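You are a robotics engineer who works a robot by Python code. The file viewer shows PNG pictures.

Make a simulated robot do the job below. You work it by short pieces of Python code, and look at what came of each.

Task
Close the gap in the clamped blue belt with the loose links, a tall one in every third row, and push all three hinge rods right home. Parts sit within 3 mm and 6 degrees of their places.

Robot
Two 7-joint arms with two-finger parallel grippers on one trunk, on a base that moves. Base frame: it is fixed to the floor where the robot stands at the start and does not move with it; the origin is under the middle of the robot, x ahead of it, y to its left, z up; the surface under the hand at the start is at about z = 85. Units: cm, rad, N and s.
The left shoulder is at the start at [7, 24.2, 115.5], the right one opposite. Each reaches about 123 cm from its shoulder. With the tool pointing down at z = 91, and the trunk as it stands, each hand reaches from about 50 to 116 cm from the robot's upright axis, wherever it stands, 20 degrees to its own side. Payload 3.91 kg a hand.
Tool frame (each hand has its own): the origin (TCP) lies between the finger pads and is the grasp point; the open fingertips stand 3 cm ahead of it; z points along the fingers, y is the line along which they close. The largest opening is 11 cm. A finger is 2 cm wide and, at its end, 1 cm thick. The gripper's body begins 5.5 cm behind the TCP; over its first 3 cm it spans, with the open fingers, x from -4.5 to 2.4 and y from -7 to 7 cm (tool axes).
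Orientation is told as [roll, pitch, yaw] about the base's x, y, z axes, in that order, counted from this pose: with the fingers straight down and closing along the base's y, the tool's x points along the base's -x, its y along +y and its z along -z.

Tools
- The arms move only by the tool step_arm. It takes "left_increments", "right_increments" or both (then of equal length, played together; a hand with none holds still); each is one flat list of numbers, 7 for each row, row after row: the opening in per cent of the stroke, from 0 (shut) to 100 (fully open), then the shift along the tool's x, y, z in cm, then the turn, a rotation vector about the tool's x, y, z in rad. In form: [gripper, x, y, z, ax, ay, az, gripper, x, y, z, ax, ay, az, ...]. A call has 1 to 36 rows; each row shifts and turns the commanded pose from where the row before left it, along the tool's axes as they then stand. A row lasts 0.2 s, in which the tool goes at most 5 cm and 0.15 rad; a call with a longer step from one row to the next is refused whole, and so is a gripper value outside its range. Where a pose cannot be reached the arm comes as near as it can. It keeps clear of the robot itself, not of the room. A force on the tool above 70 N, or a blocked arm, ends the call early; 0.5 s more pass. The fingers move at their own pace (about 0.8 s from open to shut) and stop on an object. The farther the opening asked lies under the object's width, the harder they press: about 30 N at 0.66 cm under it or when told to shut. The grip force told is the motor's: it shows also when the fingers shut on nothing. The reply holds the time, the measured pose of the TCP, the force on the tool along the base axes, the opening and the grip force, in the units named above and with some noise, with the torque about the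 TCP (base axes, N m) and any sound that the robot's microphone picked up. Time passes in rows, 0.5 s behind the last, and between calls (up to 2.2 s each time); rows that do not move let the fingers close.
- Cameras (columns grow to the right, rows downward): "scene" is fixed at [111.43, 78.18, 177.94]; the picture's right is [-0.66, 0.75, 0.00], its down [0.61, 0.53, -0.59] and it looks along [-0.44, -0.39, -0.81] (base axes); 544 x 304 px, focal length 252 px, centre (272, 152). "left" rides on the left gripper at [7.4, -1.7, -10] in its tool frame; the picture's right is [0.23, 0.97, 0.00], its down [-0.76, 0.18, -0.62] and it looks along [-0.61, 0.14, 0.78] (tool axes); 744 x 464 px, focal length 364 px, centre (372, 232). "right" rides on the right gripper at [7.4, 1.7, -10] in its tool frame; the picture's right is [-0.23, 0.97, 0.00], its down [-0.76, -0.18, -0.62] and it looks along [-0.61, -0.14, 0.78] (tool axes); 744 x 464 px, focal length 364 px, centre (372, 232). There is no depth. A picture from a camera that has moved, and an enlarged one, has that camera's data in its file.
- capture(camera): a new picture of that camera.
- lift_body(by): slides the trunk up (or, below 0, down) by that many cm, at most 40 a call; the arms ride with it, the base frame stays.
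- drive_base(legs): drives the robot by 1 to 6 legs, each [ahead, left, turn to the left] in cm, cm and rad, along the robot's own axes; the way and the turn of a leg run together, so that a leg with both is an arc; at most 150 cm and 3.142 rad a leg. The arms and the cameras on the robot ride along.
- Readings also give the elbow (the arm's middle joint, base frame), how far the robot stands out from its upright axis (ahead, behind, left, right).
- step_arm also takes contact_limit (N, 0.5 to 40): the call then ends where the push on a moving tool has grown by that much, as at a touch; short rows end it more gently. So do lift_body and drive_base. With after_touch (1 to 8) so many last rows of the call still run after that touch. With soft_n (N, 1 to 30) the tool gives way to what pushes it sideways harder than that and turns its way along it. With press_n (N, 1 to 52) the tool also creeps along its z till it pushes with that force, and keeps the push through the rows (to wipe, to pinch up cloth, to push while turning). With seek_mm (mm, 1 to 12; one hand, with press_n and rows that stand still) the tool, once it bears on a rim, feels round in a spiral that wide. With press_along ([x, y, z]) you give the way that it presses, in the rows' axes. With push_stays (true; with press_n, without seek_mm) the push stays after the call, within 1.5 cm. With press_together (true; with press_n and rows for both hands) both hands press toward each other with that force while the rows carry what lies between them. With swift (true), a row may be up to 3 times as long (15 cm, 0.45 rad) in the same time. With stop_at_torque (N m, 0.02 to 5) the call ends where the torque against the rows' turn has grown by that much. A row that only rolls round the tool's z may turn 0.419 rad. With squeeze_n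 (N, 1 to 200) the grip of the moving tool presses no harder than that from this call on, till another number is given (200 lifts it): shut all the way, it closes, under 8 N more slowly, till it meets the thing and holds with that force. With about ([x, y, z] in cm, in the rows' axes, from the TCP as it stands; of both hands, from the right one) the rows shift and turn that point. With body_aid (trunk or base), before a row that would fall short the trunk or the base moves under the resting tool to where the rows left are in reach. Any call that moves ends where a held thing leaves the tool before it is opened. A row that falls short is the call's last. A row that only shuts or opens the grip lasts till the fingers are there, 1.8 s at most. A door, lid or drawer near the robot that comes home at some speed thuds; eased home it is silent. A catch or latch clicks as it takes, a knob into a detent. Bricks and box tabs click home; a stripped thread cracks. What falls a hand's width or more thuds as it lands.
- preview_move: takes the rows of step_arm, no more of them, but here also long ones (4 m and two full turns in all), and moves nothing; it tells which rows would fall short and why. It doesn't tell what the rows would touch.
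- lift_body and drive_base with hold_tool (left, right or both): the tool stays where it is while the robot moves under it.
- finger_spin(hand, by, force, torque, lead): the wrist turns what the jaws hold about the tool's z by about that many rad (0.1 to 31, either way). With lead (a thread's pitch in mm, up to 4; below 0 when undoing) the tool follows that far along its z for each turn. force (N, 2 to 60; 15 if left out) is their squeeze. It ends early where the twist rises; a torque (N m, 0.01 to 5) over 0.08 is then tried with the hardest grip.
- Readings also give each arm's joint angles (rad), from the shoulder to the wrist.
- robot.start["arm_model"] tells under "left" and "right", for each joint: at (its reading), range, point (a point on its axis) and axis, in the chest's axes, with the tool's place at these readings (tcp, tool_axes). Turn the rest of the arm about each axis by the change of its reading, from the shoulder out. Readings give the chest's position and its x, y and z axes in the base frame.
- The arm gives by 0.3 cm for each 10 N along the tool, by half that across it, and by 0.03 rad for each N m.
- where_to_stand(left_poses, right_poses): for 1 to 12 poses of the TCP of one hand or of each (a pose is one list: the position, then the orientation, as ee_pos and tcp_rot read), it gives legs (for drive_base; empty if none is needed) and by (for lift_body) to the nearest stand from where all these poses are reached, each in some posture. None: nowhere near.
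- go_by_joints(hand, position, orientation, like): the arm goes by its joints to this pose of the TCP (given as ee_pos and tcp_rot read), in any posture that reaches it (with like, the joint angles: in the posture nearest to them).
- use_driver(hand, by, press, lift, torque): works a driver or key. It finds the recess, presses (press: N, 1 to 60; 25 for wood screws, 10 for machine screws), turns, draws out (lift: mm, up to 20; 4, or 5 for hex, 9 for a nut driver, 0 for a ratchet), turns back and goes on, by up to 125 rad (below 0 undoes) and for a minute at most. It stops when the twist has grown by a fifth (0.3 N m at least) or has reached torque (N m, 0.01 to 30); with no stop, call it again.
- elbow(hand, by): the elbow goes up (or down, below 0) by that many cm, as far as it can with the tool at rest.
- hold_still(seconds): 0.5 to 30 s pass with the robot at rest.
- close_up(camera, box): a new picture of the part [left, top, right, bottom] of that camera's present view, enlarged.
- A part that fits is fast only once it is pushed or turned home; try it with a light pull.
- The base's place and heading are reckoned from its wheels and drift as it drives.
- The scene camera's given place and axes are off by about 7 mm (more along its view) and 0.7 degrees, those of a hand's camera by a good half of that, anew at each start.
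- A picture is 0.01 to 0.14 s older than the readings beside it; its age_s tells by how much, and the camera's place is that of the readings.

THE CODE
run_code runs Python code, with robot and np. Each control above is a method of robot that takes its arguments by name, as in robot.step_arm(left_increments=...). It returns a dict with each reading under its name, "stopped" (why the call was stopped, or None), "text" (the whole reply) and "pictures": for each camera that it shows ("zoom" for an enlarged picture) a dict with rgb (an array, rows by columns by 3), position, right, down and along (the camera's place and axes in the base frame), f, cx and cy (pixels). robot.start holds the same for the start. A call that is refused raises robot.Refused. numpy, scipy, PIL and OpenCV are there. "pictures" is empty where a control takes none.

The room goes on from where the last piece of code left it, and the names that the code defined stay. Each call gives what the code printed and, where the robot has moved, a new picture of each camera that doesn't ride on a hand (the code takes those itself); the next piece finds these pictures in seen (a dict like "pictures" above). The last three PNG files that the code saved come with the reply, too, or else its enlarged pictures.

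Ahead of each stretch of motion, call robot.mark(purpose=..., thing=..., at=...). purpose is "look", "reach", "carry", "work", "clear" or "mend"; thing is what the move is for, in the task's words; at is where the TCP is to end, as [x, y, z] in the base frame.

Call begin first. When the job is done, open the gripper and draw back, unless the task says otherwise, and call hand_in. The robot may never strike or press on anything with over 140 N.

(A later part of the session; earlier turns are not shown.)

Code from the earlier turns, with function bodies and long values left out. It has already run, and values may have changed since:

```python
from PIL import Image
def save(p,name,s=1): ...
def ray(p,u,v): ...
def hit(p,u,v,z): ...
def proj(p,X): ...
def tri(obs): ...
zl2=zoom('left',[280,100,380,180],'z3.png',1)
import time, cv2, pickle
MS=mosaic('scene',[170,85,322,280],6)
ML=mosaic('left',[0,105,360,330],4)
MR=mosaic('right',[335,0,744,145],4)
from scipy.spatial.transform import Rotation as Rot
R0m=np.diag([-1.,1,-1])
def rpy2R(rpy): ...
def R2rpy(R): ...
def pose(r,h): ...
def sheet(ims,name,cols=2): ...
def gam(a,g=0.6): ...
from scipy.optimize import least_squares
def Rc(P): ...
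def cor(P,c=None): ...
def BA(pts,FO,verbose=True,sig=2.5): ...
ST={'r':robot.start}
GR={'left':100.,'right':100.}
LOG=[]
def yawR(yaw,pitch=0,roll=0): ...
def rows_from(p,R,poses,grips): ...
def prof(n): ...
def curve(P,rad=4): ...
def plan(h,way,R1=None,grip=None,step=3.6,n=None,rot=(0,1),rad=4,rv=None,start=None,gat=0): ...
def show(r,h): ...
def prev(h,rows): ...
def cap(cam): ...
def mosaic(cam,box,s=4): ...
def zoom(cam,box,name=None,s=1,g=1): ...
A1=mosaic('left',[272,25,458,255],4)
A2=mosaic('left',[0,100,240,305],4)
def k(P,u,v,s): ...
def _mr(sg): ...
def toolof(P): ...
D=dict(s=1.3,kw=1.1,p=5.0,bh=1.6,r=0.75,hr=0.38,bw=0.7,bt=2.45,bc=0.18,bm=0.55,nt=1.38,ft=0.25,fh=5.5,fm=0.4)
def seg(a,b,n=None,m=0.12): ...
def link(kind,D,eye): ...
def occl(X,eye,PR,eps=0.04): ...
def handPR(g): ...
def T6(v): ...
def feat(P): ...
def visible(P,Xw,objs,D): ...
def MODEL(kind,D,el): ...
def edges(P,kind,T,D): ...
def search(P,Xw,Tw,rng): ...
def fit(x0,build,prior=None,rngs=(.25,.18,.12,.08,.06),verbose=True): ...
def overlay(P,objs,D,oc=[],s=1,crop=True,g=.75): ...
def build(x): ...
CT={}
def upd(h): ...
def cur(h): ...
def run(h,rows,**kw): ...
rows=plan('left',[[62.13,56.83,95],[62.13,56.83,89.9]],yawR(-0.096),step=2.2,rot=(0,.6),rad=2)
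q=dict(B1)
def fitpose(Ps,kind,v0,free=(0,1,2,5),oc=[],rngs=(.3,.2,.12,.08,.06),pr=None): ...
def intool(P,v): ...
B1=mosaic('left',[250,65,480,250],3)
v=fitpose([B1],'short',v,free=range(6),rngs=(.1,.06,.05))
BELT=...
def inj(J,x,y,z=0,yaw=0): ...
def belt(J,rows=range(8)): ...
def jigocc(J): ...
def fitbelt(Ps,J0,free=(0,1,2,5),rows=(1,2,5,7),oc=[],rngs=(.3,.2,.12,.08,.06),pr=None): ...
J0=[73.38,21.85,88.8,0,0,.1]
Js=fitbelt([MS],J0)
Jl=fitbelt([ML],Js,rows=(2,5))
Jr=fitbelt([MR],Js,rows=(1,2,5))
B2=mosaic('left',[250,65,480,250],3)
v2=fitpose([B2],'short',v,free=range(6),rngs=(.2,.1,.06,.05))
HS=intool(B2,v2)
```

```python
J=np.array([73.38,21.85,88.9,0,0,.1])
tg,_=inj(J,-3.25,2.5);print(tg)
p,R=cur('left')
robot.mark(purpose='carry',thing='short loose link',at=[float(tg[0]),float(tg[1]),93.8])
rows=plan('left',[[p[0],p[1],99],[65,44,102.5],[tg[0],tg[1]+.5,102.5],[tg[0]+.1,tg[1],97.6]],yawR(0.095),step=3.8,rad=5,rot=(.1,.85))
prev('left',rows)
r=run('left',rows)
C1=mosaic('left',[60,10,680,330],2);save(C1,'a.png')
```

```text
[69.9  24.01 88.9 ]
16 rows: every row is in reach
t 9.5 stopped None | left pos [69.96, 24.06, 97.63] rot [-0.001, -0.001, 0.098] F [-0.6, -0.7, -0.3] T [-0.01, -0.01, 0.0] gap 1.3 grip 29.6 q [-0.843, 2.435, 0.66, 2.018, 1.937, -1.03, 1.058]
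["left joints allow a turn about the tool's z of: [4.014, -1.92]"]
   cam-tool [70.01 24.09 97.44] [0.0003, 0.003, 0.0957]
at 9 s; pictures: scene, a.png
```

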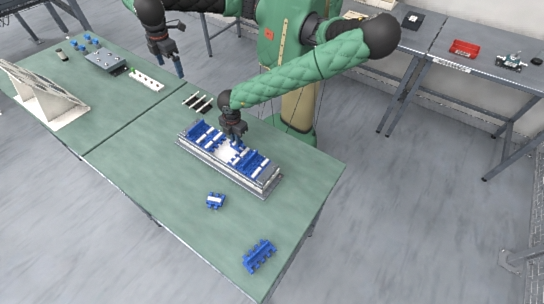

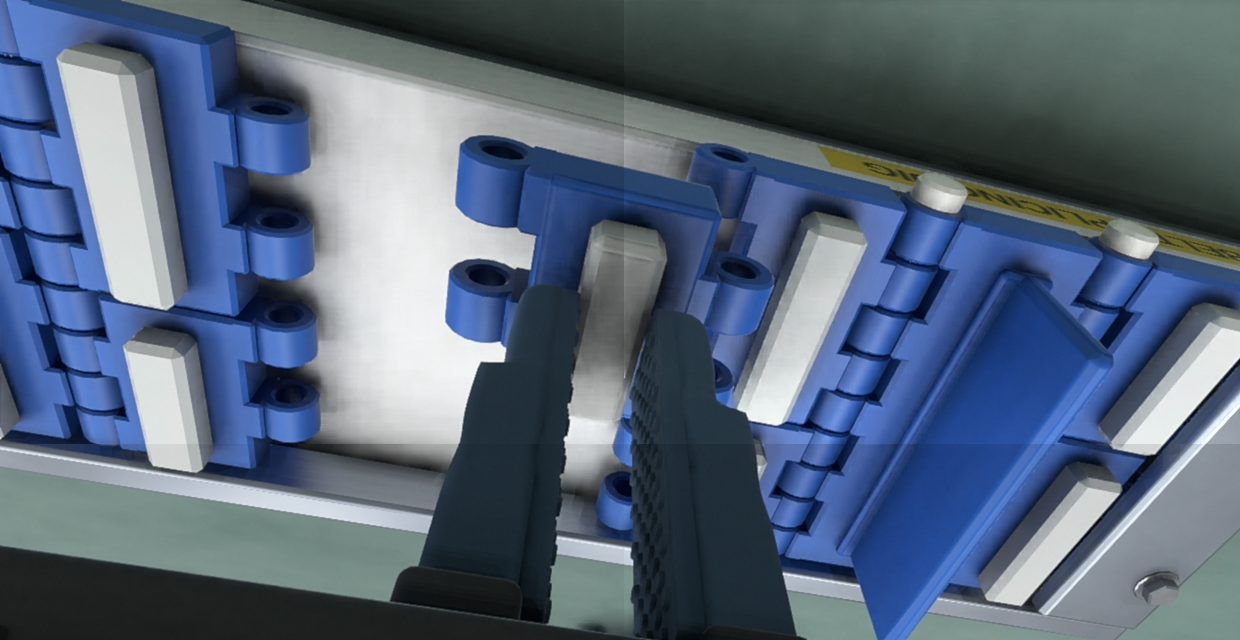

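```python
def pnp(P,X,uv,v0,free=(0,1,2,5)):
    v0=np.array(v0,float);free=list(free);Q=cor(P);X=np.array(X,float)
    def res(x):
        v=v0.copy();v[free]=x;t,R=T6(v);return (proj(Q,X@R.T+t)-np.array(uv)).ravel()
    s=least_squares(res,v0[free]);v=v0.copy();v[free]=s.x;print('pnp',v.round(3).tolist(),np.abs(s.fun).max().round(1));return v
def v6(T): return np.r_[T[0],Rot.from_matrix(T[1]).as_euler('xyz')]
def held(P,H):
    p,R=toolof(P);return p+R@H[0],R@H[1]
def rel(J,v):
    t,R=T6(J);t2,R2=T6(v);o=np.r_[R.T@(t2-t),Rot.from_matrix(R.T@R2).as_euler('xyz')];print('  in jig',o.round(3).tolist());return o
X=[[(i-4)*1.3-.55,-5,.8] for i in (1,3,5,7)]+[[-5.75,5,.8]]
J1=pnp(C1,X,[(272,108),(281,218),(287,314),(293,395),(729,156)],J)
D['fm']=0.9;D['fh']=5.6
Hh=[('short',held(C1,HS))]
J1=fitbelt([C1],J1,oc=Hh,rngs=(.2,.12,.08,.06))
J1f=fitbelt([C1],J1,oc=Hh,free=range(6),rngs=(.12,.08,.06,.05))
vh=fitpose([C1],'short',v6(Hh[0][1]),free=range(6),rngs=(.15,.1,.06,.05));intool(C1,vh);rel(J1f,vh)
sheet([overlay(C1,belt(J1f)+[('short',T6(vh))],D,jigocc(J1f),s=1.5)],'o1.png',1)
```

```text
pnp [73.317, 21.551, 88.836, 0.0, 0.0, 0.096] 2.2
n/median err [(15, 0.032), (29, 0.033), (135, 0.025), (133, 0.017), (107, 0.021), (26, 0.031), (42, 0.022), (17, 0.014)]
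belt [73.299, 21.546, 88.952, 0.0, 0.0, 0.097] sd [0.003, 0.003, 0.005, 0.0]
n/median err [(16, 0.005), (32, 0.014), (129, 0.011), (145, 0.021), (105, 0.019), (21, 0.026), (59, 0.015), (32, 0.026)]
belt [73.282, 21.52, 88.974, 0.007, 0.016, 0.102] sd [0.004, 0.003, 0.004, 0.001, 0.001, 0.0]
n/median err [(74, 0.01)]
short [69.99, 24.123, 92.308, 0.052, 0.048, 0.093] sd [0.014, 0.007, 0.023, 0.005, 0.008, 0.003]
  in tool [0.002, 0.028, 5.13] rot [0.0521, 0.0449, -0.0044]
  in jig [-3.062, 2.949, 3.264, 0.045, 0.032, -0.01]
at 9 s; pictures: o1.png
```

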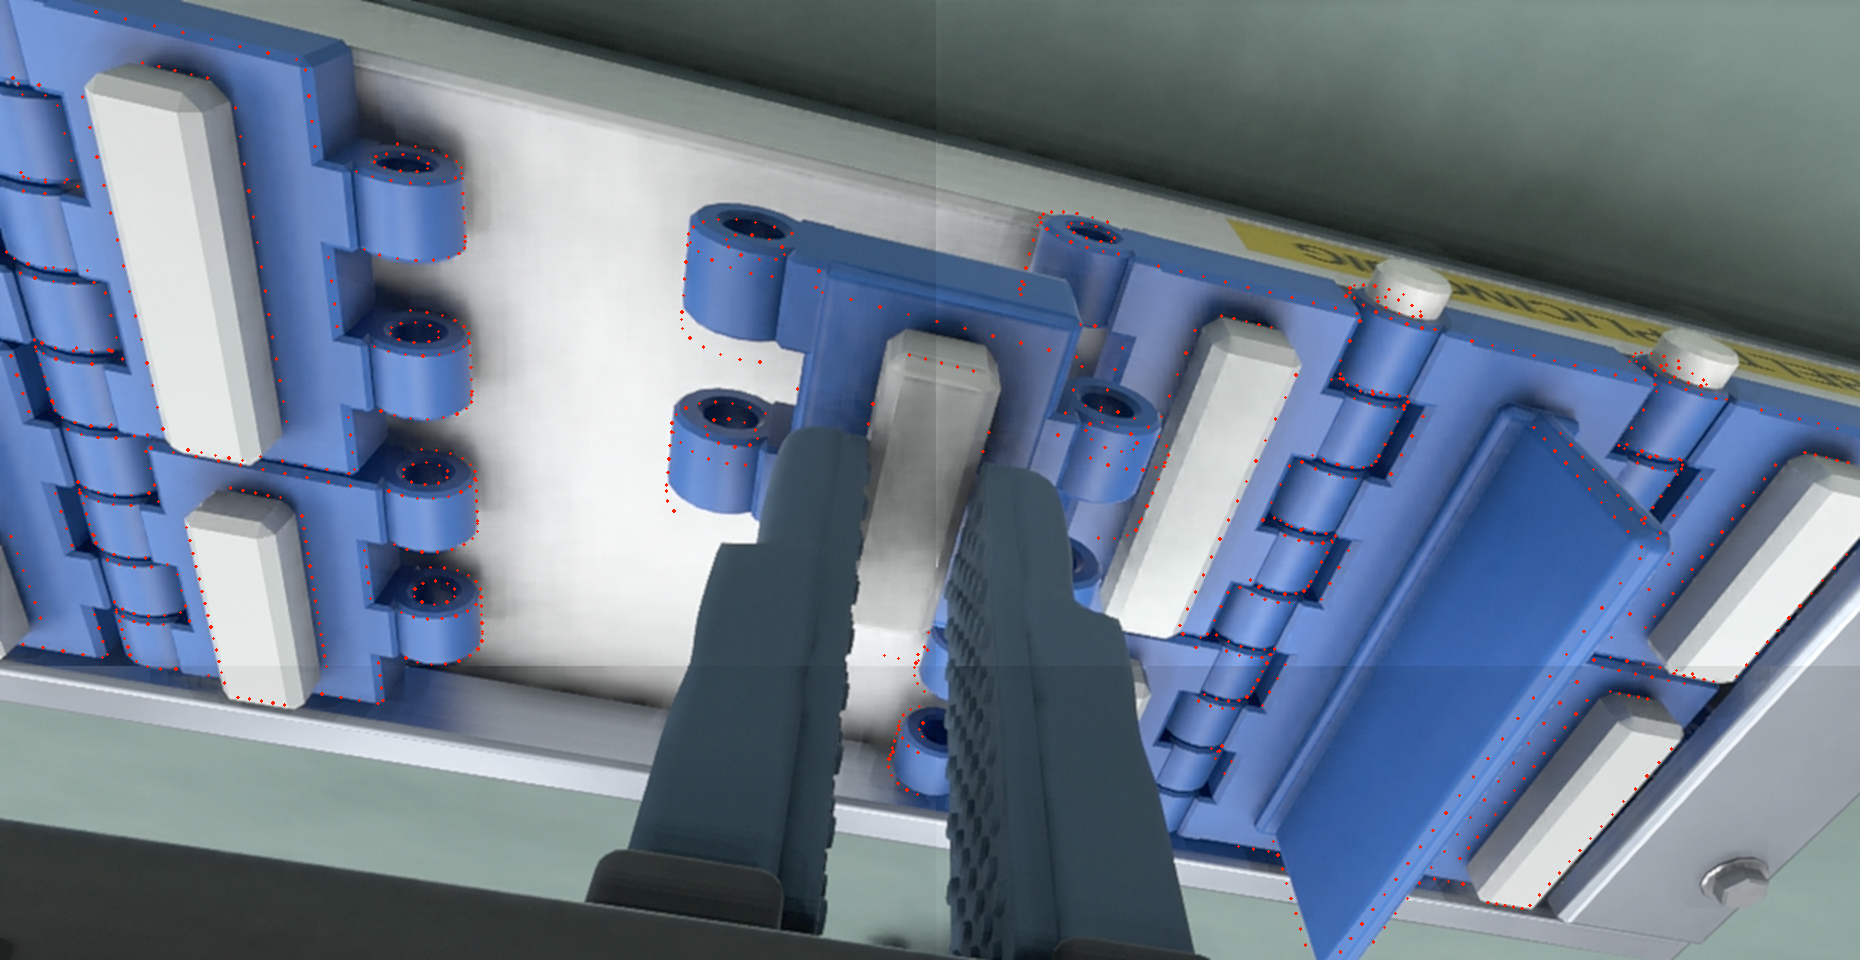

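```python
C2=mosaic('left',[60,10,560,290],4)
def crop(P,box):
    Q={k_:v_ for k_,v_ in P.items() if k_!='_f'};l,t,r_,b=box;Q['rgb']=P['rgb'][t:b,l:r_];Q['cx']=P['cx']-l;Q['cy']=P['cy']-t;return Q
a=crop(C2,(760,220,1500,960)); 
b=cv2.resize(B2['rgb'],None,fx=4/3,fy=4/3,interpolation=cv2.INTER_CUBIC)
o=np.zeros((740,1480,3),np.uint8);o[:,:740]=gam(a['rgb'],.75);o[:,740:]=gam(b[:740,:740],.75)
Image.fromarray(o).save('o1.png')
```

```text
at 9 s; pictures: o1.png
```

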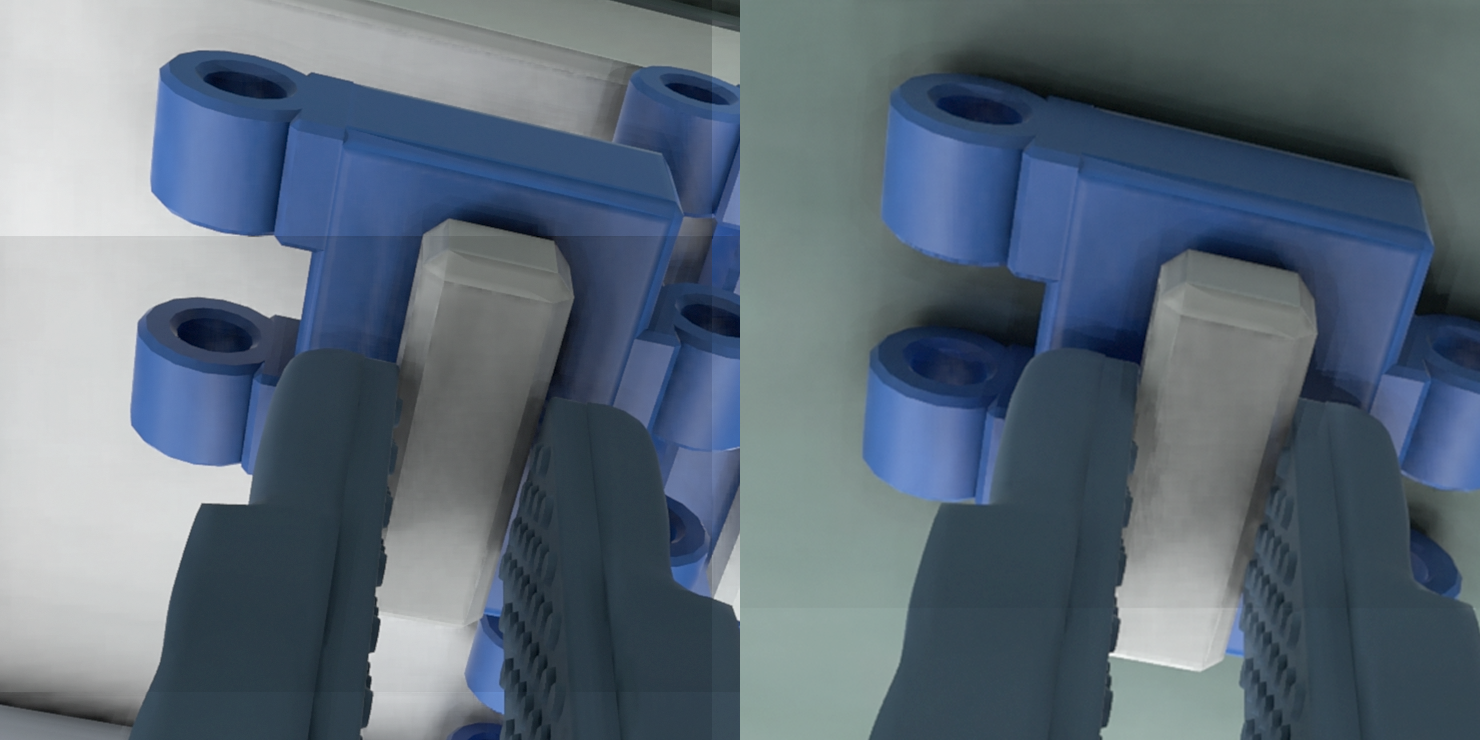

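```python
v0=v6(held(C2,HS))
X=[[-2.5,-2.5,.8],[.1,-2.5,.8],[-1.2,2.5,.8],[-2.0,-.52,1.6],[-2.0,.52,1.6],[-2.5,1.68,1.55]]
vh=pnp(C2,X,np.array([(248,85),(217,333),(714,320),(450,219),(554,240),(682,213)])+[760,220],v0)
vh=fitpose([C2],'short',vh,free=range(6),rngs=(.15,.1,.06,.05,.04));HS2=intool(C2,vh)
Hh=[('short',T6(vh))]
J2=fitbelt([C2],J1f,oc=Hh,free=range(6),rngs=(.12,.08,.06,.05));rel(J2,vh)
for rows_ in ((2,),(5,)):
    Jx=fitbelt([C2],J2,oc=Hh,rows=rows_,free=(0,1,2,5),rngs=(.1,.06,.05));rel(Jx,vh)
sheet([overlay(C2,belt(J2)+[('short',T6(vh))],D,jigocc(J2),s=1)],'o1.png',1)
```

```text
pnp [69.912, 24.048, 91.776, 0.003, 0.027, 0.102] 6.4
n/median err [(130, 0.008)]
short [69.879, 24.021, 91.877, -0.016, 0.026, 0.1] sd [0.008, 0.005, 0.015, 0.004, 0.004, 0.002]
  in tool [0.12, -0.063, 5.561] rot [-0.0164, 0.023, 0.0041]
n/median err [(20, 0.014), (38, 0.017), (153, 0.014), (147, 0.017), (117, 0.014), (37, 0.028), (3, 0.029)]
belt [73.274, 21.527, 88.964, 0.004, 0.023, 0.101] sd [0.004, 0.003, 0.004, 0.001, 0.001, 0.0]
  in jig [-3.19, 2.836, 2.831, -0.02, 0.003, -0.002]
n/median err [(153, 0.014), (157, 0.012)]
belt [73.333, 21.497, 88.949, 0.004, 0.023, 0.095] sd [0.008, 0.005, 0.01, 0.001]
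  in jig [-3.265, 2.851, 2.844, -0.02, 0.003, 0.005]
n/median err [(124, 0.011), (53, 0.01)]
belt [73.345, 21.597, 88.884, 0.004, 0.023, 0.107] sd [0.007, 0.006, 0.013, 0.001]
  in jig [-3.255, 2.79, 2.909, -0.02, 0.003, -0.007]
at 9 s; pictures: o1.png
```

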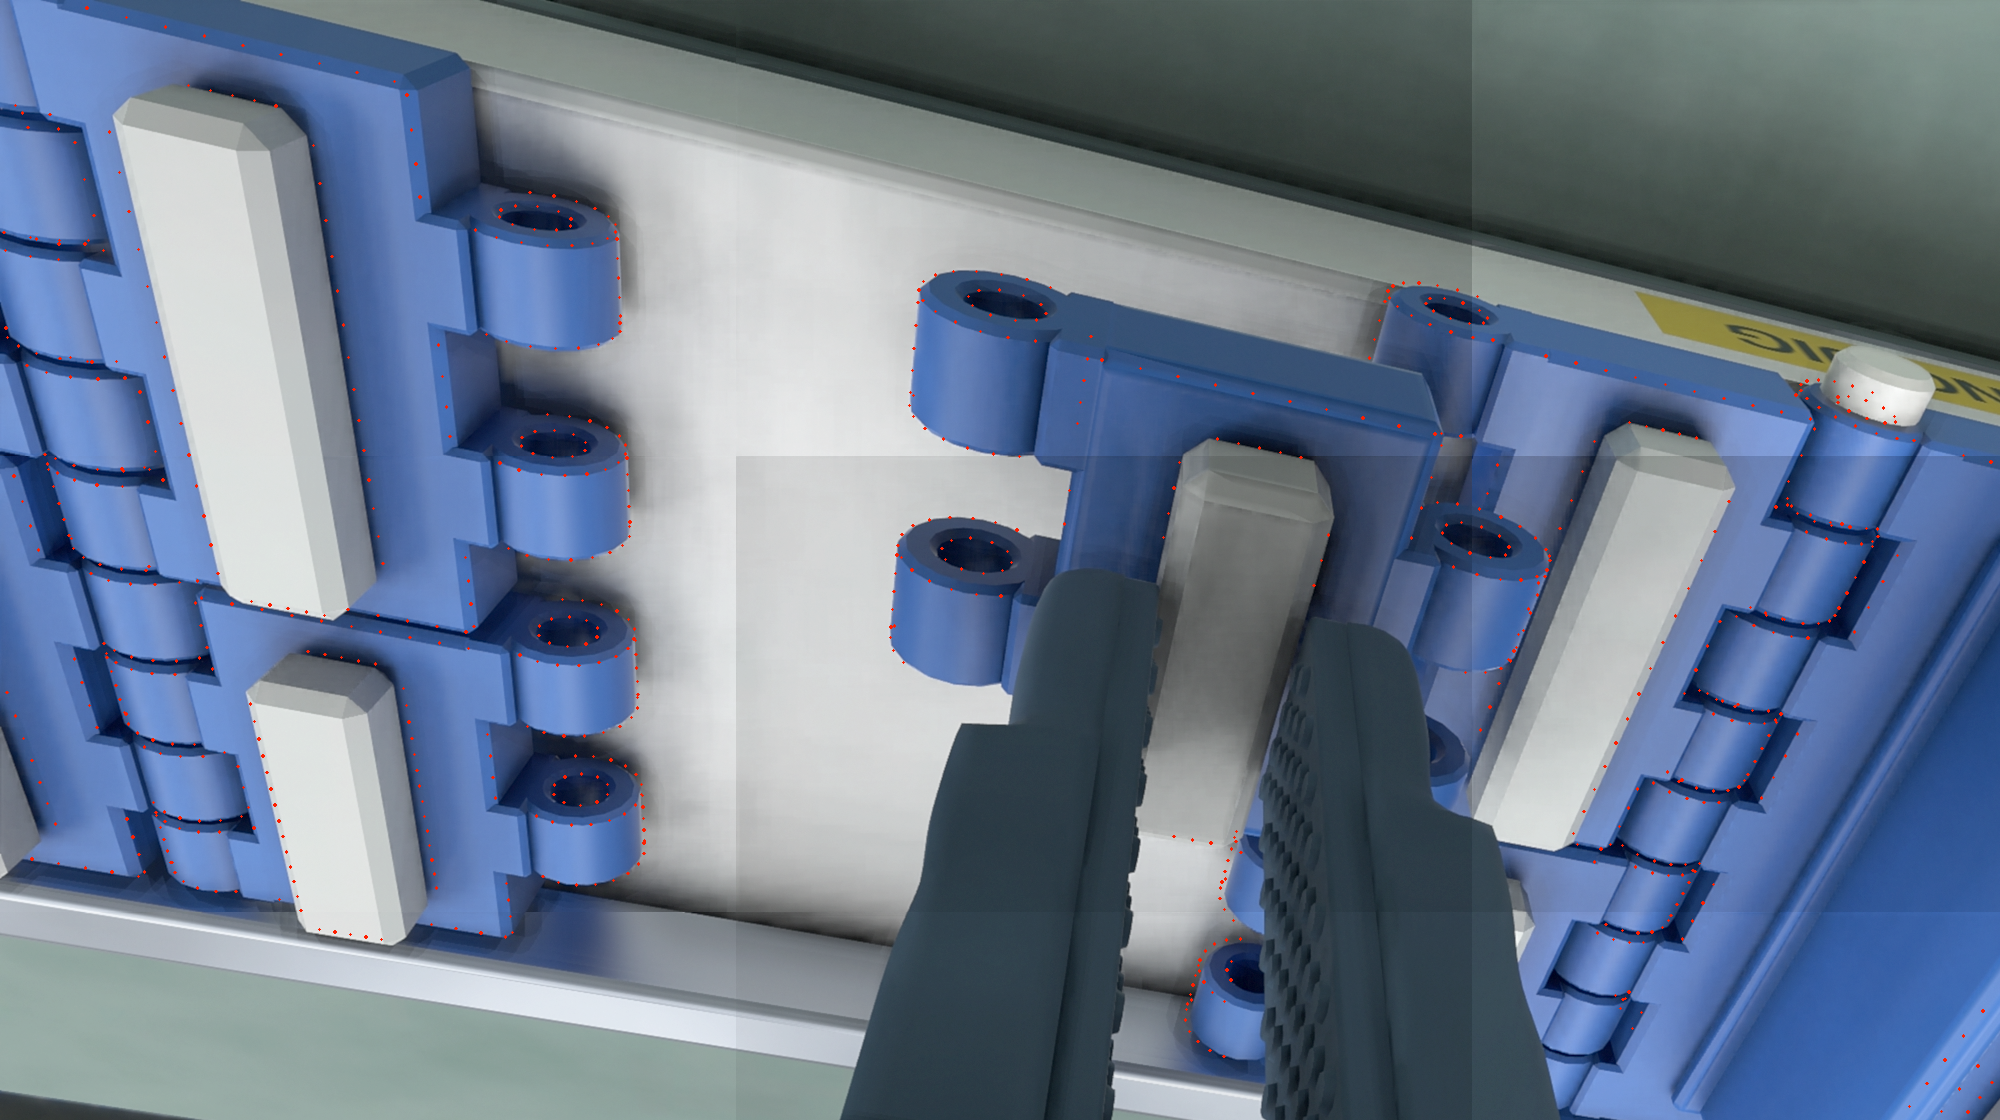

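```python
keys=['s','kw','p','bh','r','hr','bw','bt','bm']
def build(x):
    Dx=dict(D);Dx.update(zip(keys,x[6:15]));Jx=x[:6];s=Dx['s'];p=Dx['p']
    ob=[(kd,inj(Jx,xx/1.3*s,(k_-3.5)*p+(x[15] if k_>3 else -x[15]))) for kd,k_,xx in BELT if k_ in (1,2,5,6,7)]
    oc=ob+Hh+jigocc(Jx)
    return Dx,[(P,kd,T,oc) for P in (C1,C2) for kd,T in ob if kd!='tall']
x0=np.r_[J2,[D[k_] for k_ in keys],0]
sg=np.array([.1,.1,.001,.1,.1,.1,.1,.1,.1,.1])
x,sd=fit(x0,build,prior=lambda x:(x[6:]-x0[6:])/sg,rngs=(.1,.07,.05,.04))
print(x[:6].round(3).tolist(),dict(zip(keys+['dy'],x[6:].round(3).tolist())));print(sd.round(3).tolist())
```

```text
n/median err [(20, 0.009), (43, 0.013), (173, 0.008), (166, 0.009), (110, 0.011), (59, 0.01), (67, 0.009), (42, 0.004), (21, 0.009), (44, 0.009), (176, 0.008), (173, 0.007), (121, 0.01), (54, 0.008)]
[73.272, 21.552, 89.023, 0.003, 0.003, 0.101] {'s': 1.278, 'kw': 1.079, 'p': 5.0, 'bh': 1.737, 'r': 0.777, 'hr': 0.375, 'bw': 0.655, 'bt': 2.683, 'bm': 0.467, 'dy': 0.017}
[0.006, 0.002, 0.013, 0.0, 0.001, 0.0, 0.001, 0.003, 0.001, 0.003, 0.002, 0.004, 0.003, 0.008, 0.004, 0.005]
at 9 s; pictures: none, as the robot has not moved
```

```python
D.update(s=1.278,kw=1.079,p=5.0,bh=1.73,r=0.78,hr=0.375,bw=0.655,bt=2.68,bm=0.467)
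s_=D['s'];BELT=[('tall',0,0),('short',1,-2.5*s_),('long',1,2*s_),('long',2,-2*s_),('shortm',2,2.5*s_),('long',5,-2*s_),('shortm',5,2.5*s_),('tall',6,0),('short',7,-2.5*s_),('long',7,2*s_)]
J2=fitbelt([C2],x[:6],oc=Hh,free=range(6),rngs=(.08,.06,.05))
vh=fitpose([C2],'short',vh,free=range(6),rngs=(.1,.06,.05,.04));HS2=intool(C2,vh);rel(J2,vh)
v2=fitpose([B2],'short',v2,free=range(6),rngs=(.1,.06,.05,.04));intool(B2,v2)
v1=fitpose([B1],'short',v,free=range(6),rngs=(.1,.06,.05,.04));intool(B1,v1)
for P in (A1,zl2): fitpose([P],'short',[62.13,56.83,84.9,0,0,-.096],free=range(6))
print('target',-2.5*s_)
```

```text
n/median err [(20, 0.008), (45, 0.013), (182, 0.007), (175, 0.007), (123, 0.01), (58, 0.01)]
belt [73.254, 21.551, 89.046, 0.002, 0.005, 0.101] sd [0.003, 0.002, 0.003, 0.001, 0.001, 0.0]
n/median err [(131, 0.011)]
short [69.818, 24.0, 91.999, -0.029, 0.031, 0.094] sd [0.009, 0.005, 0.015, 0.004, 0.004, 0.002]
  in tool [0.184, -0.078, 5.439] rot [-0.0295, 0.028, -0.0013]
  in jig [-3.185, 2.789, 2.932, -0.032, 0.026, -0.007]
n/median err [(116, 0.008)]
short [62.068, 56.619, 85.021, -0.011, 0.021, -0.099] sd [0.01, 0.005, 0.015, 0.004, 0.004, 0.002]
  in tool [0.165, -0.023, 4.761] rot [-0.0079, 0.0258, 0.0033]
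n/median err [(112, 0.011)]
short [62.18, 56.66, 84.998, -0.011, 0.011, -0.1] sd [0.011, 0.008, 0.017, 0.004, 0.005, 0.002]
  in tool [0.208, -0.009, 4.764] rot [-0.0052, 0.0108, -0.0002]
n/median err [(215, 0.016)]
short [62.019, 56.815, 85.212, -0.009, 0.014, -0.099] sd [0.01, 0.005, 0.023, 0.003, 0.004, 0.001]
n/median err [(196, 0.013)]
short [61.896, 56.852, 85.367, 0.018, 0.009, -0.091] sd [0.025, 0.005, 0.047, 0.003, 0.004, 0.002]
target -3.1950000000000003
at 9 s; pictures: none, as the robot has not moved
```

```python
def delta(h,dp,dyaw=0,n=None,step=1.0,grip=None,dR=None,about=None):
    p,R=cur(h);Q=Rot.from_euler('z',dyaw).as_matrix() if dR is None else dR
    q=p+np.array(dp)
    if about is not None: q=q+(Q-np.eye(3))@(p-about)
    return plan(h,[q],Q@R,grip=grip,step=step,n=n)
RJ=T6([0,0,0,0,0,.101])[1]
def look(kind,H,J,oc=[],box=[60,10,560,290],free=range(6),name='o1.png'):
    P=mosaic('left',box,4)
    vh=fitpose([P],kind,v6(held(P,H)),free=free,rngs=(.3,.2,.12,.08,.05,.04));H2=intool(P,vh)
    J=fitbelt([P],J,oc=[(kind,T6(vh))]+oc,free=range(6),rngs=(.3,.2,.12,.08,.05));o=rel(J,vh)
    sheet([overlay(P,belt(J,(2,5))+[(kind,T6(vh))],D,jigocc(J)+oc,s=1)],name,1)
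    return P,H2,J,o
r=run('left',delta('left',RJ@[-.01,-.28,-1.15],0.004,n=3))
C3,HS3,J3,o=look('short',HS2,J2)
```

```text
t 11.2 stopped None | left pos [69.94, 23.78, 96.36] rot [0.001, 0.001, 0.104] F [0.5, -0.5, -1.0] T [-0.01, -0.02, 0.0] gap 1.3 grip 29.7 q [-0.86, 2.447, 0.656, 2.016, 1.929, -1.011, 1.075]
["left joints allow a turn about the tool's z of: [4.014, -1.92]"]
   cam-tool [70.14 23.59 96.24] [-0.0013, 0.0059, 0.1053]
n/median err [(131, 0.01)]
short [69.952, 23.472, 90.773, -0.036, 0.034, 0.101] sd [0.009, 0.005, 0.016, 0.004, 0.004, 0.002]
  in tool [0.168, -0.087, 5.473] rot [-0.0349, 0.028, -0.0035]
n/median err [(15, 0.011), (34, 0.008), (171, 0.008), (175, 0.007), (124, 0.009), (43, 0.006)]
belt [73.284, 21.415, 89.032, 0.001, 0.006, 0.102] sd [0.003, 0.002, 0.003, 0.001, 0.001, 0.0]
  in jig [-3.115, 2.388, 1.72, -0.037, 0.028, -0.001]
at 11 s; pictures: scene, o1.png
```

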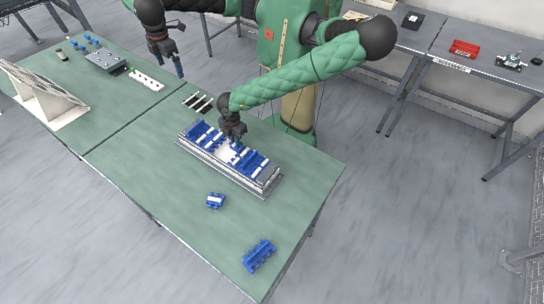

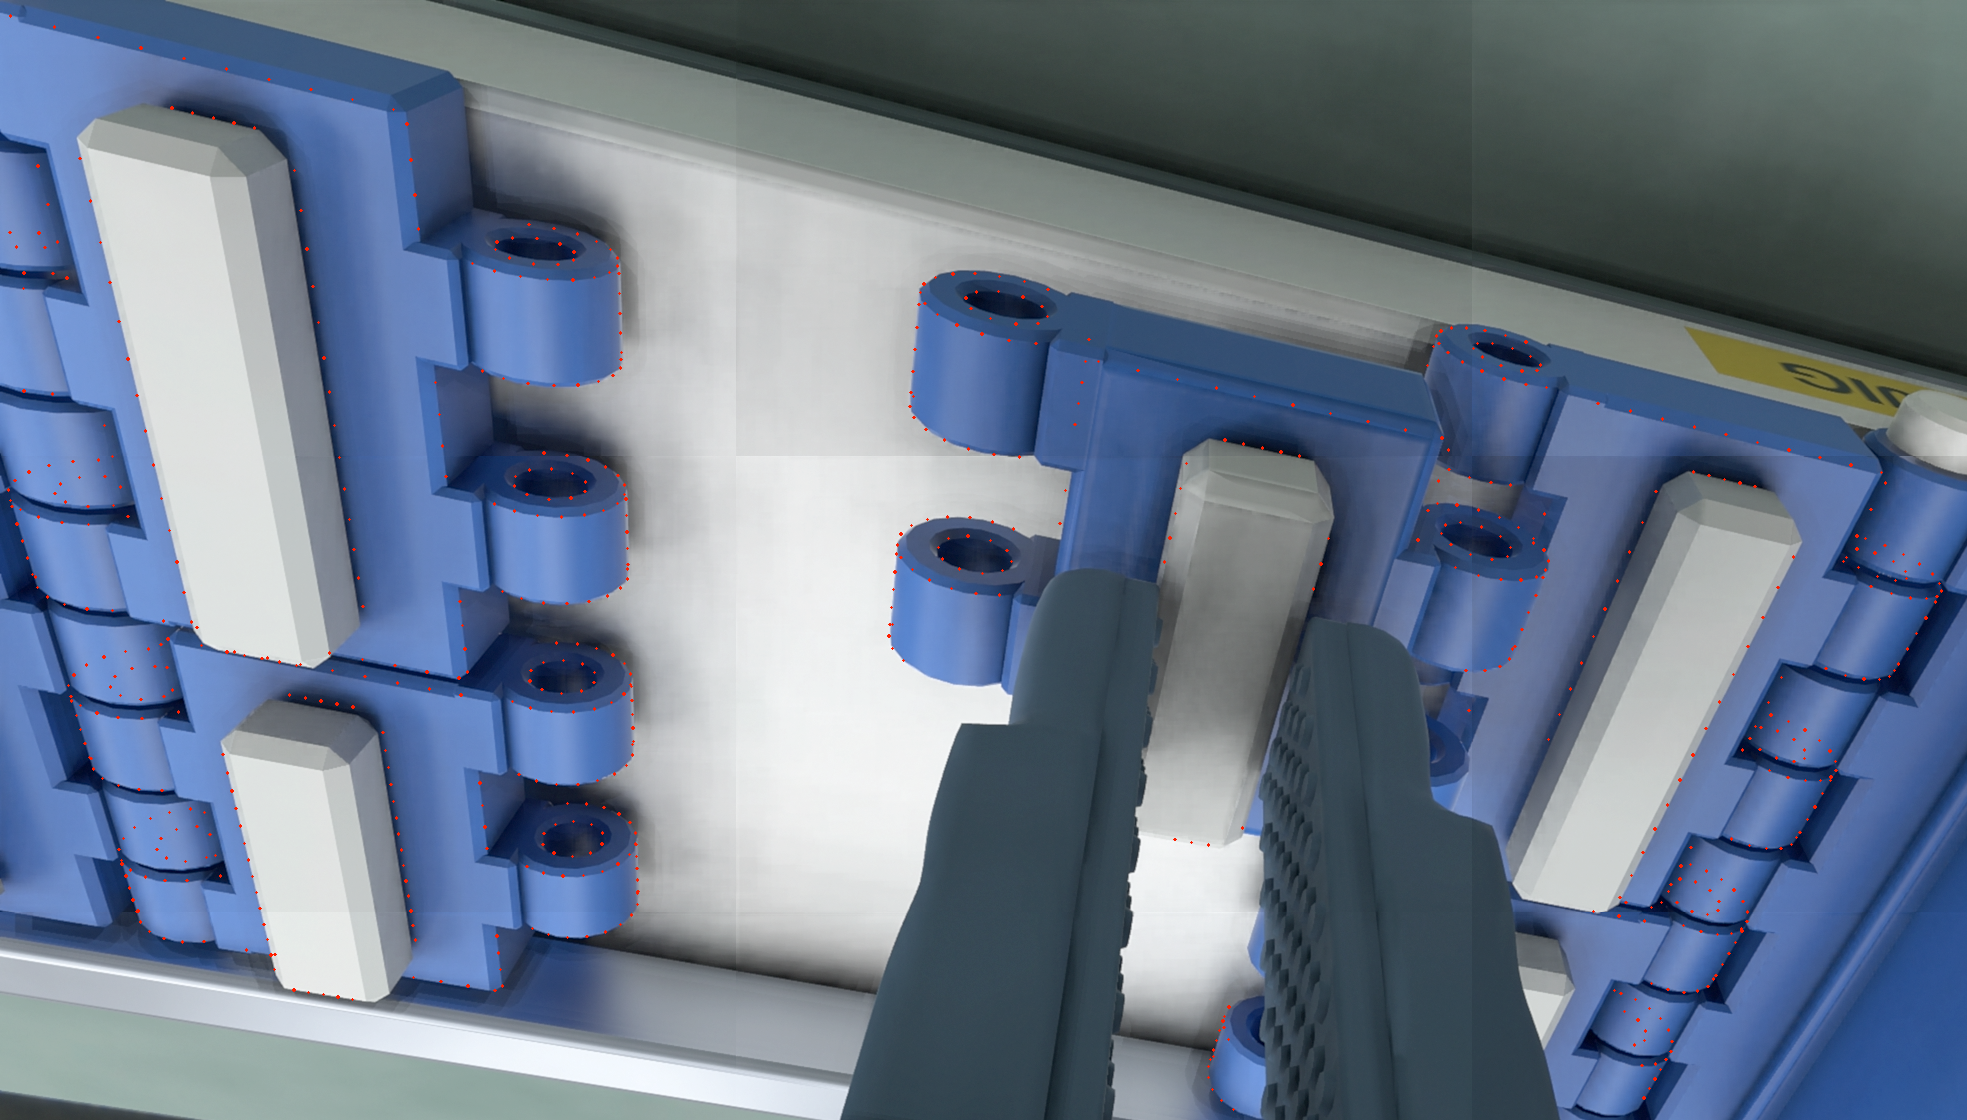

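```python
def steps(h,dps,grip=None,dyaw=0):
    p,R=cur(h);poses=[];q=p.copy();Q=Rot.from_euler('z',dyaw).as_matrix()@R
    for d in dps: q=q+np.array(d);poses.append((q,Q))
    g=GR[h] if grip is None else grip
    return rows_from(p,R,poses,g if isinstance(g,list) else [g]*len(poses))
r=run('left',steps('left',[RJ@[-.08,.08,-.25],[0,0,-.4],[0,0,-.45],[0,0,-.35],[0,0,-.25],[0,0,-.15]]),contact_limit=4)
C4,HS4,J4,o=look('short',HS3,J3)
```

```text
t 12.8 stopped None | left pos [69.97, 23.92, 94.5] rot [0.001, 0.001, 0.104] F [0.9, -0.9, 0.7] T [-0.02, 0.03, 0.05] gap 1.3 grip 30.2 q [-0.881, 2.452, 0.644, 2.016, 1.906, -0.984, 1.086]
["left joints allow a turn about the tool's z of: [4.014, -1.92]"]
   cam-tool [70.1  23.94 94.52] [-0.0015, 0.0057, 0.1052]
n/median err [(121, 0.01)]
short [69.919, 23.898, 89.073, -0.011, 0.024, 0.103] sd [0.012, 0.005, 0.017, 0.004, 0.005, 0.002]
  in tool [0.157, -0.017, 5.443] rot [-0.0094, 0.0181, -0.0017]
n/median err [(14, 0.007), (131, 0.009), (147, 0.009), (124, 0.01), (23, 0.008)]
belt [73.307, 21.642, 89.137, -0.0, 0.006, 0.102] sd [0.003, 0.002, 0.003, 0.001, 0.001, 0.0]
  in jig [-3.141, 2.587, -0.081, -0.011, 0.018, 0.002]
at 13 s; pictures: scene, o1.png
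```

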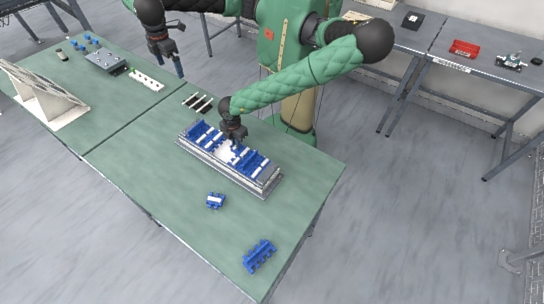

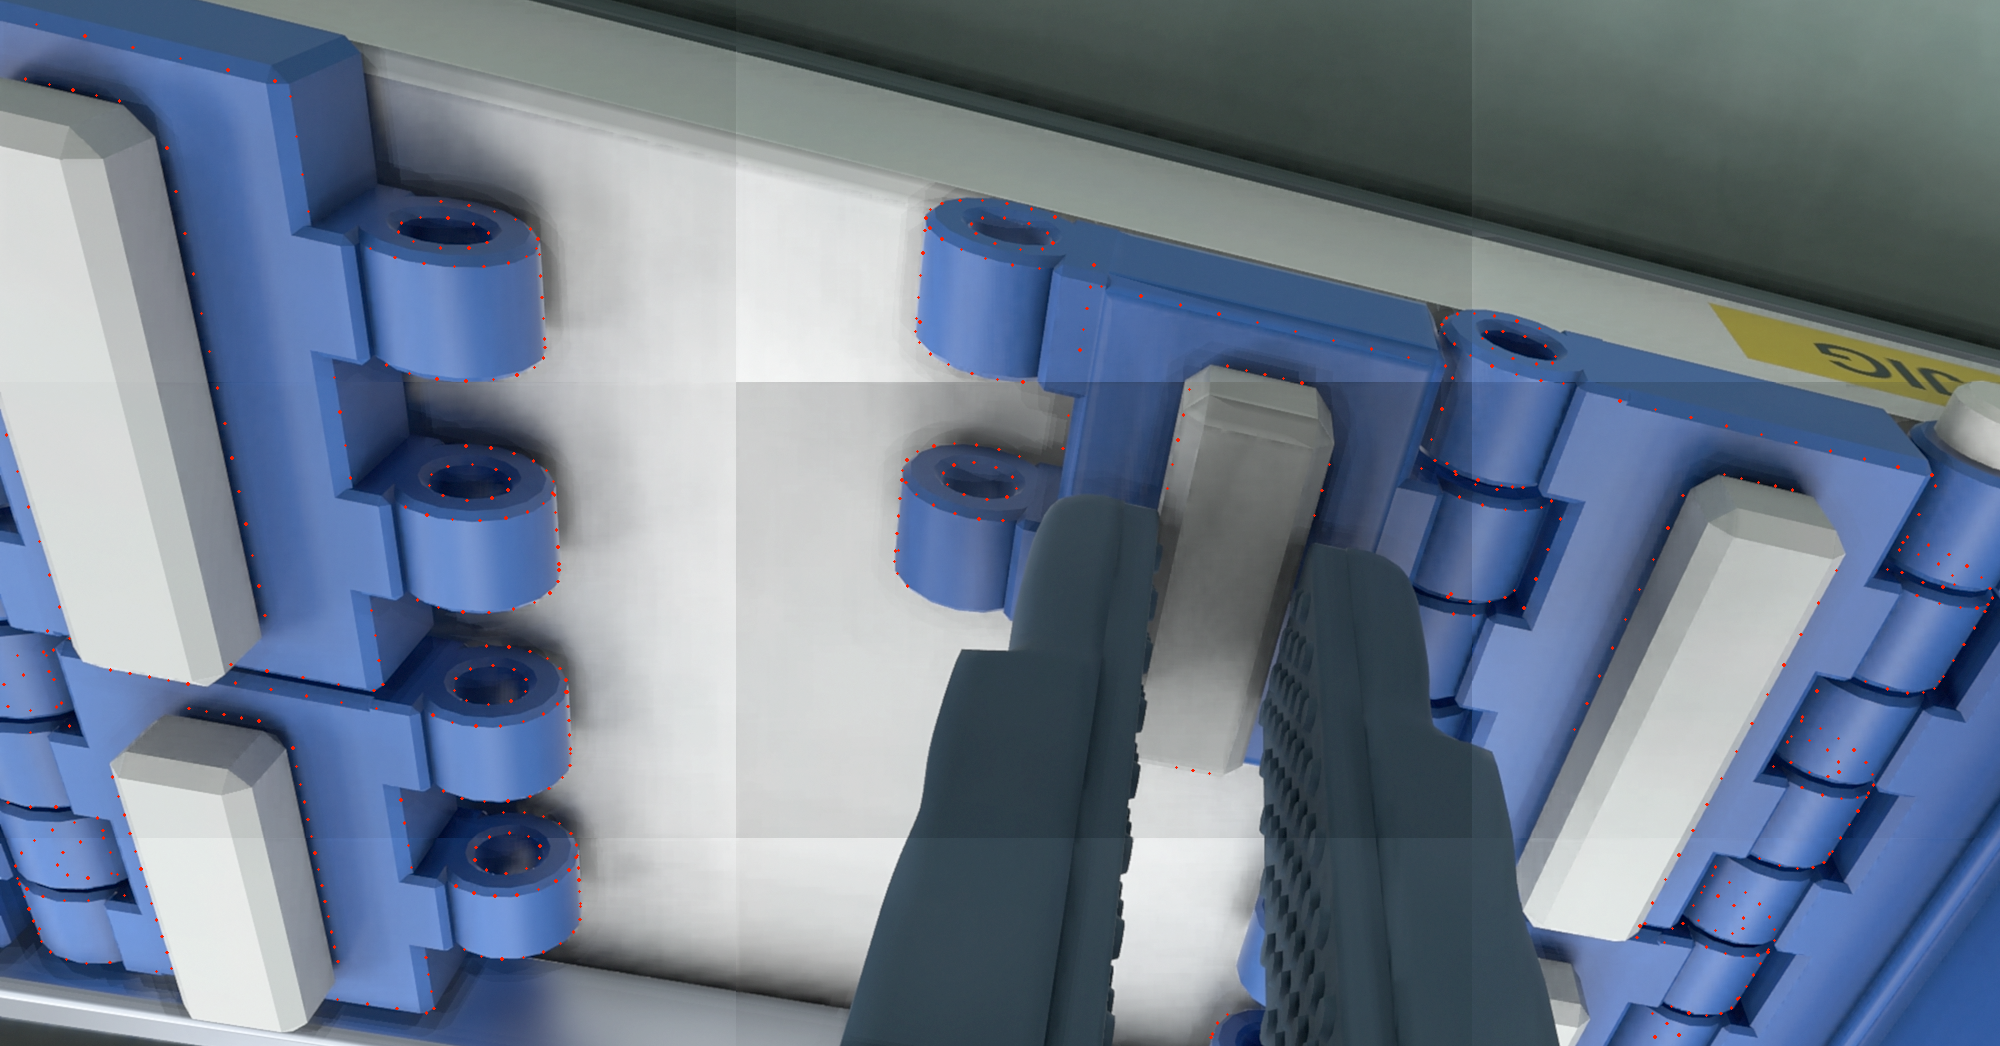

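```python
vl=fitpose([MS],'long',[92.1,33.6,85.0,0,0,-1.054],free=(0,1,5),rngs=(.5,.3,.2,.1))
vr=fitpose([MR],'long',[92.1,33.6,85.0,0,0,-1.054],free=(0,1,5),rngs=(.5,.3,.2,.1))
vt=fitpose([MS],'tall',[96.3,60.3,85.0,0,0,np.pi-.05],free=(0,1,5),rngs=(.8,.5,.3,.2,.1))
sheet([overlay(MS,[('long',T6(vl))],D,s=3),overlay(MR,[('long',T6(vr))],D,s=1.5),overlay(MS,[('tall',T6(vt))],D,s=3)],'o2.png',3)
p,R=cur('left')
robot.mark(purpose='clear',thing='short loose link',at=[float(p[0]),float(p[1]),98.])
r=run('left',[33,0,0,0,0,0,0]+[33,0,0,-1,0,0,0]+[33,0,0,-2,0,0,0])
robot.mark(purpose='reach',thing='long loose link',at=[float(vl[0]),float(vl[1]),89.7])
p,R=cur('left')
rows=plan('left',[[p[0]+4,p[1]+1,99.5],[vl[0]-3,vl[1]-1.3,99],[vl[0],vl[1],95]],yawR(vl[5]),step=3.6,rot=(.05,.95))
prev('left',rows)
r=run('left',rows)
E1=mosaic('left',[230,10,500,250],3);save(E1,'a.png')
```

```text
n/median err [(219, 0.037)]
long [92.206, 33.78, 85.0, 0.0, 0.0, -1.089] sd [0.006, 0.007, 0.002]
n/median err [(233, 0.034)]
long [91.962, 33.614, 85.0, 0.0, 0.0, -1.089] sd [0.005, 0.005, 0.001]
n/median err [(384, 0.037)]
tall [96.242, 60.366, 85.0, 0.0, 0.0, 3.025] sd [0.004, 0.005, 0.001]
t 14.2 stopped None | left pos [69.92, 24.0, 97.49] rot [-0.001, 0.003, 0.104] F [-0.2, 0.5, 0.3] T [0.01, -0.01, 0.03] gap 3.61 grip 0.0 q [-0.848, 2.438, 0.665, 2.014, 1.941, -1.03, 1.066]
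["left joints allow a turn about the tool's z of: [4.014, -1.92]"]
   cam-tool [69.97 23.83 97.36] [-0.0026, 0.0069, 0.1044]
12 rows: every row is in reach
t 17.0 stopped None | left pos [92.3, 33.75, 95.37] rot [0.007, 0.004, -1.094] F [-0.2, 0.2, 0.6] T [0.01, -0.02, 0.0] gap 3.61 grip 0.2 q [-1.133, 2.494, 0.826, 1.4, 2.005, -1.19, -0.553]
["left joints allow a turn about the tool's z of: [2.443, -3.491]"]
   cam-tool [92.2  33.76 95.37] [0.0066, 0.0057, -1.0947]
at 17 s; pictures: scene, o2.png, a.png
```

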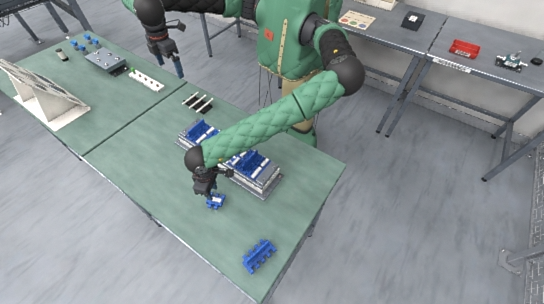

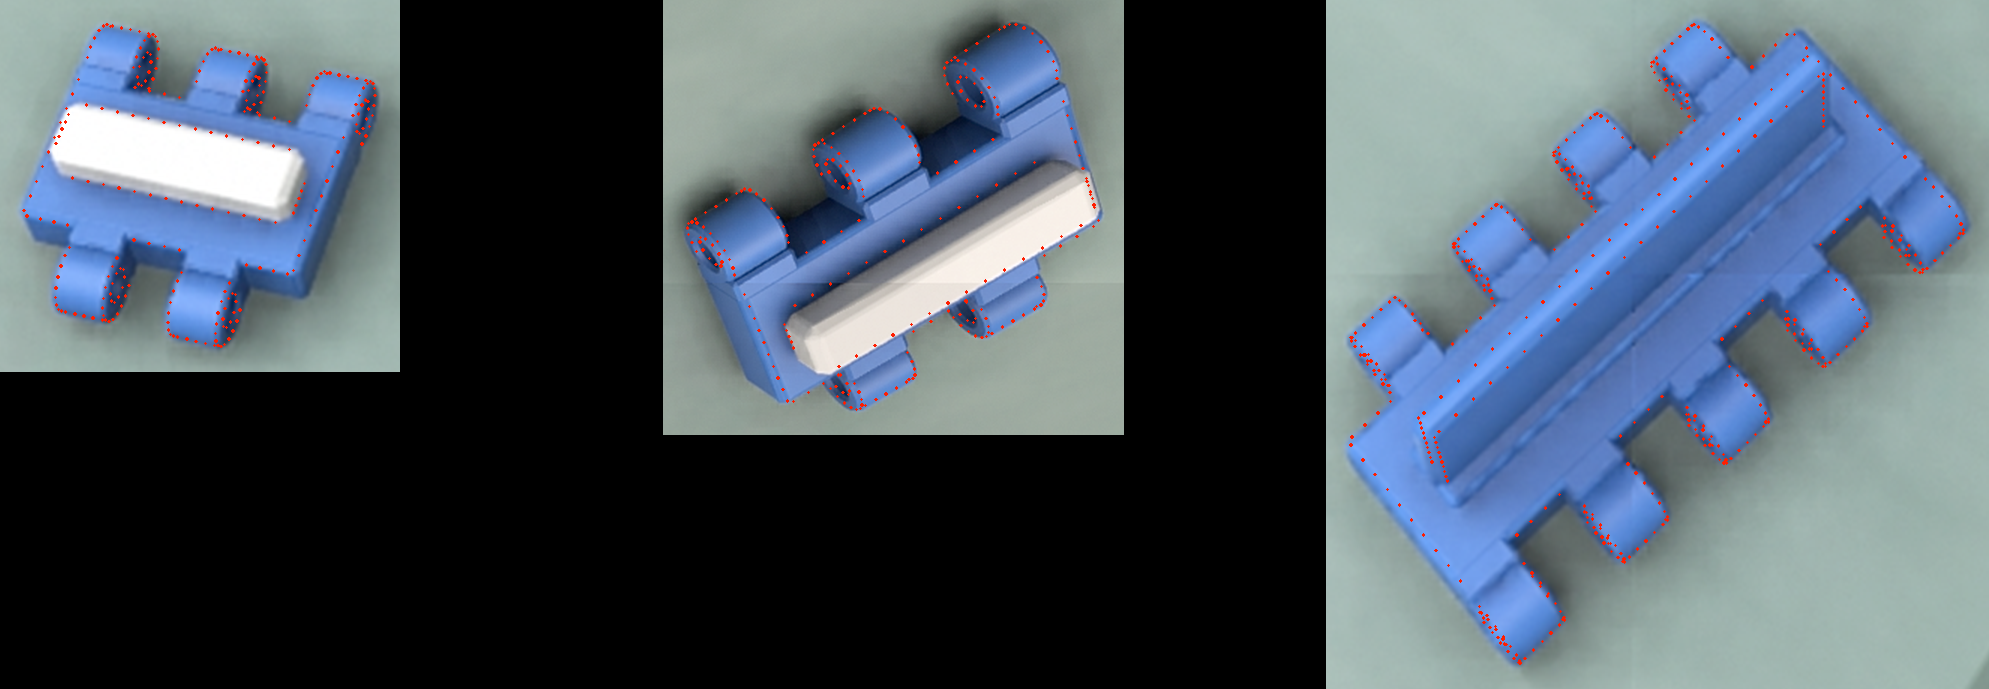

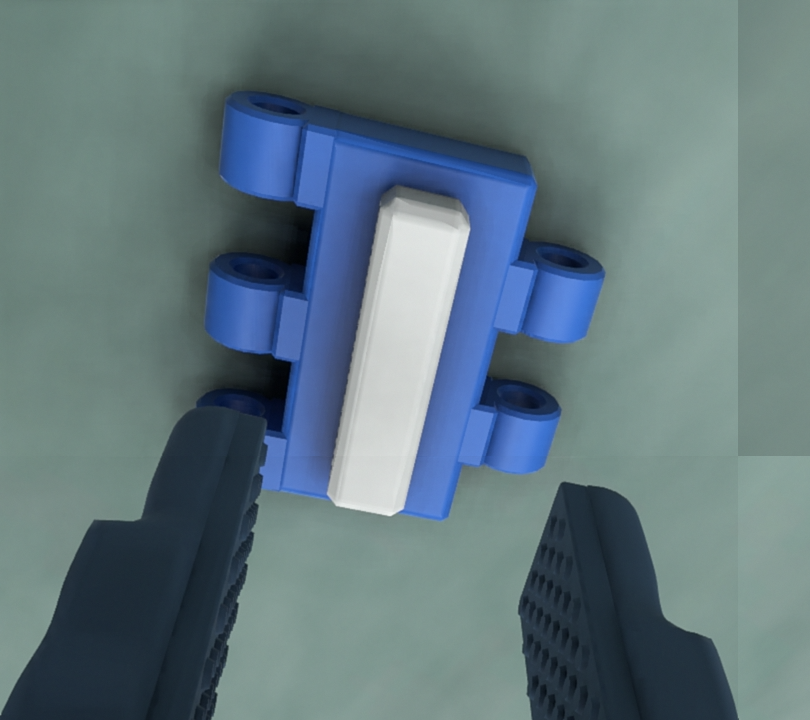

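```python
ve=fitpose([E1],'long',vl,free=(0,1,5),rngs=(.5,.3,.2,.1))
ve=fitpose([E1],'long',ve,rngs=(.15,.1,.06,.05));intool(E1,ve)
vef=fitpose([E1],'long',ve,free=range(6),rngs=(.1,.06,.05));intool(E1,vef)
Dk=dict(D)
keys=['s','kw','p','bh','r','hr','bw','bt','bm']
def build(x):
    Dx=dict(D);Dx.update(zip(keys,x[4:]));T=T6([x[0],x[1],x[2],0,0,x[3]])
    return Dx,[(E1,'long',T,[])]
x0=np.r_[ve[[0,1,2,5]],[D[k_] for k_ in keys]]
x,sd=fit(x0,build,prior=lambda x:(x[4:]-x0[4:])/np.array([.1,.1,.001,.1,.1,.1,.1,.1,.1]),rngs=(.1,.07,.05));print(x[:4],dict(zip(keys,x[4:].round(3).tolist())))
sheet([overlay(E1,[('long',T6(ve))],D,s=2)],'o1.png',1)
z=zoom('scene',[200,125,270,175],'z1.png',2)
```

```text
n/median err [(227, 0.027)]
long [92.151, 33.559, 85.0, 0.0, 0.0, -1.08] sd [0.004, 0.004, 0.001]
n/median err [(201, 0.016)]
long [92.118, 33.607, 85.167, 0.0, 0.0, -1.083] sd [0.005, 0.005, 0.017, 0.001]
  in tool [-0.154, -0.207, 10.199] rot [-0.0066, -0.0057, 0.0118]
n/median err [(204, 0.013)]
long [92.096, 33.628, 85.197, -0.012, 0.012, -1.086] sd [0.007, 0.008, 0.019, 0.003, 0.003, 0.001]
  in tool [-0.125, -0.216, 10.169] rot [-0.0188, 0.0063, 0.0083]
n/median err [(218, 0.008)]
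[92.15 33.56 84.98 -1.08] {'s': 1.289, 'kw': 1.111, 'p': 5.0, 'bh': 1.697, 'r': 0.807, 'hr': 0.337, 'bw': 0.686, 'bt': 2.761, 'bm': 0.488}
at 17 s; pictures: o1.png, z1.png
```

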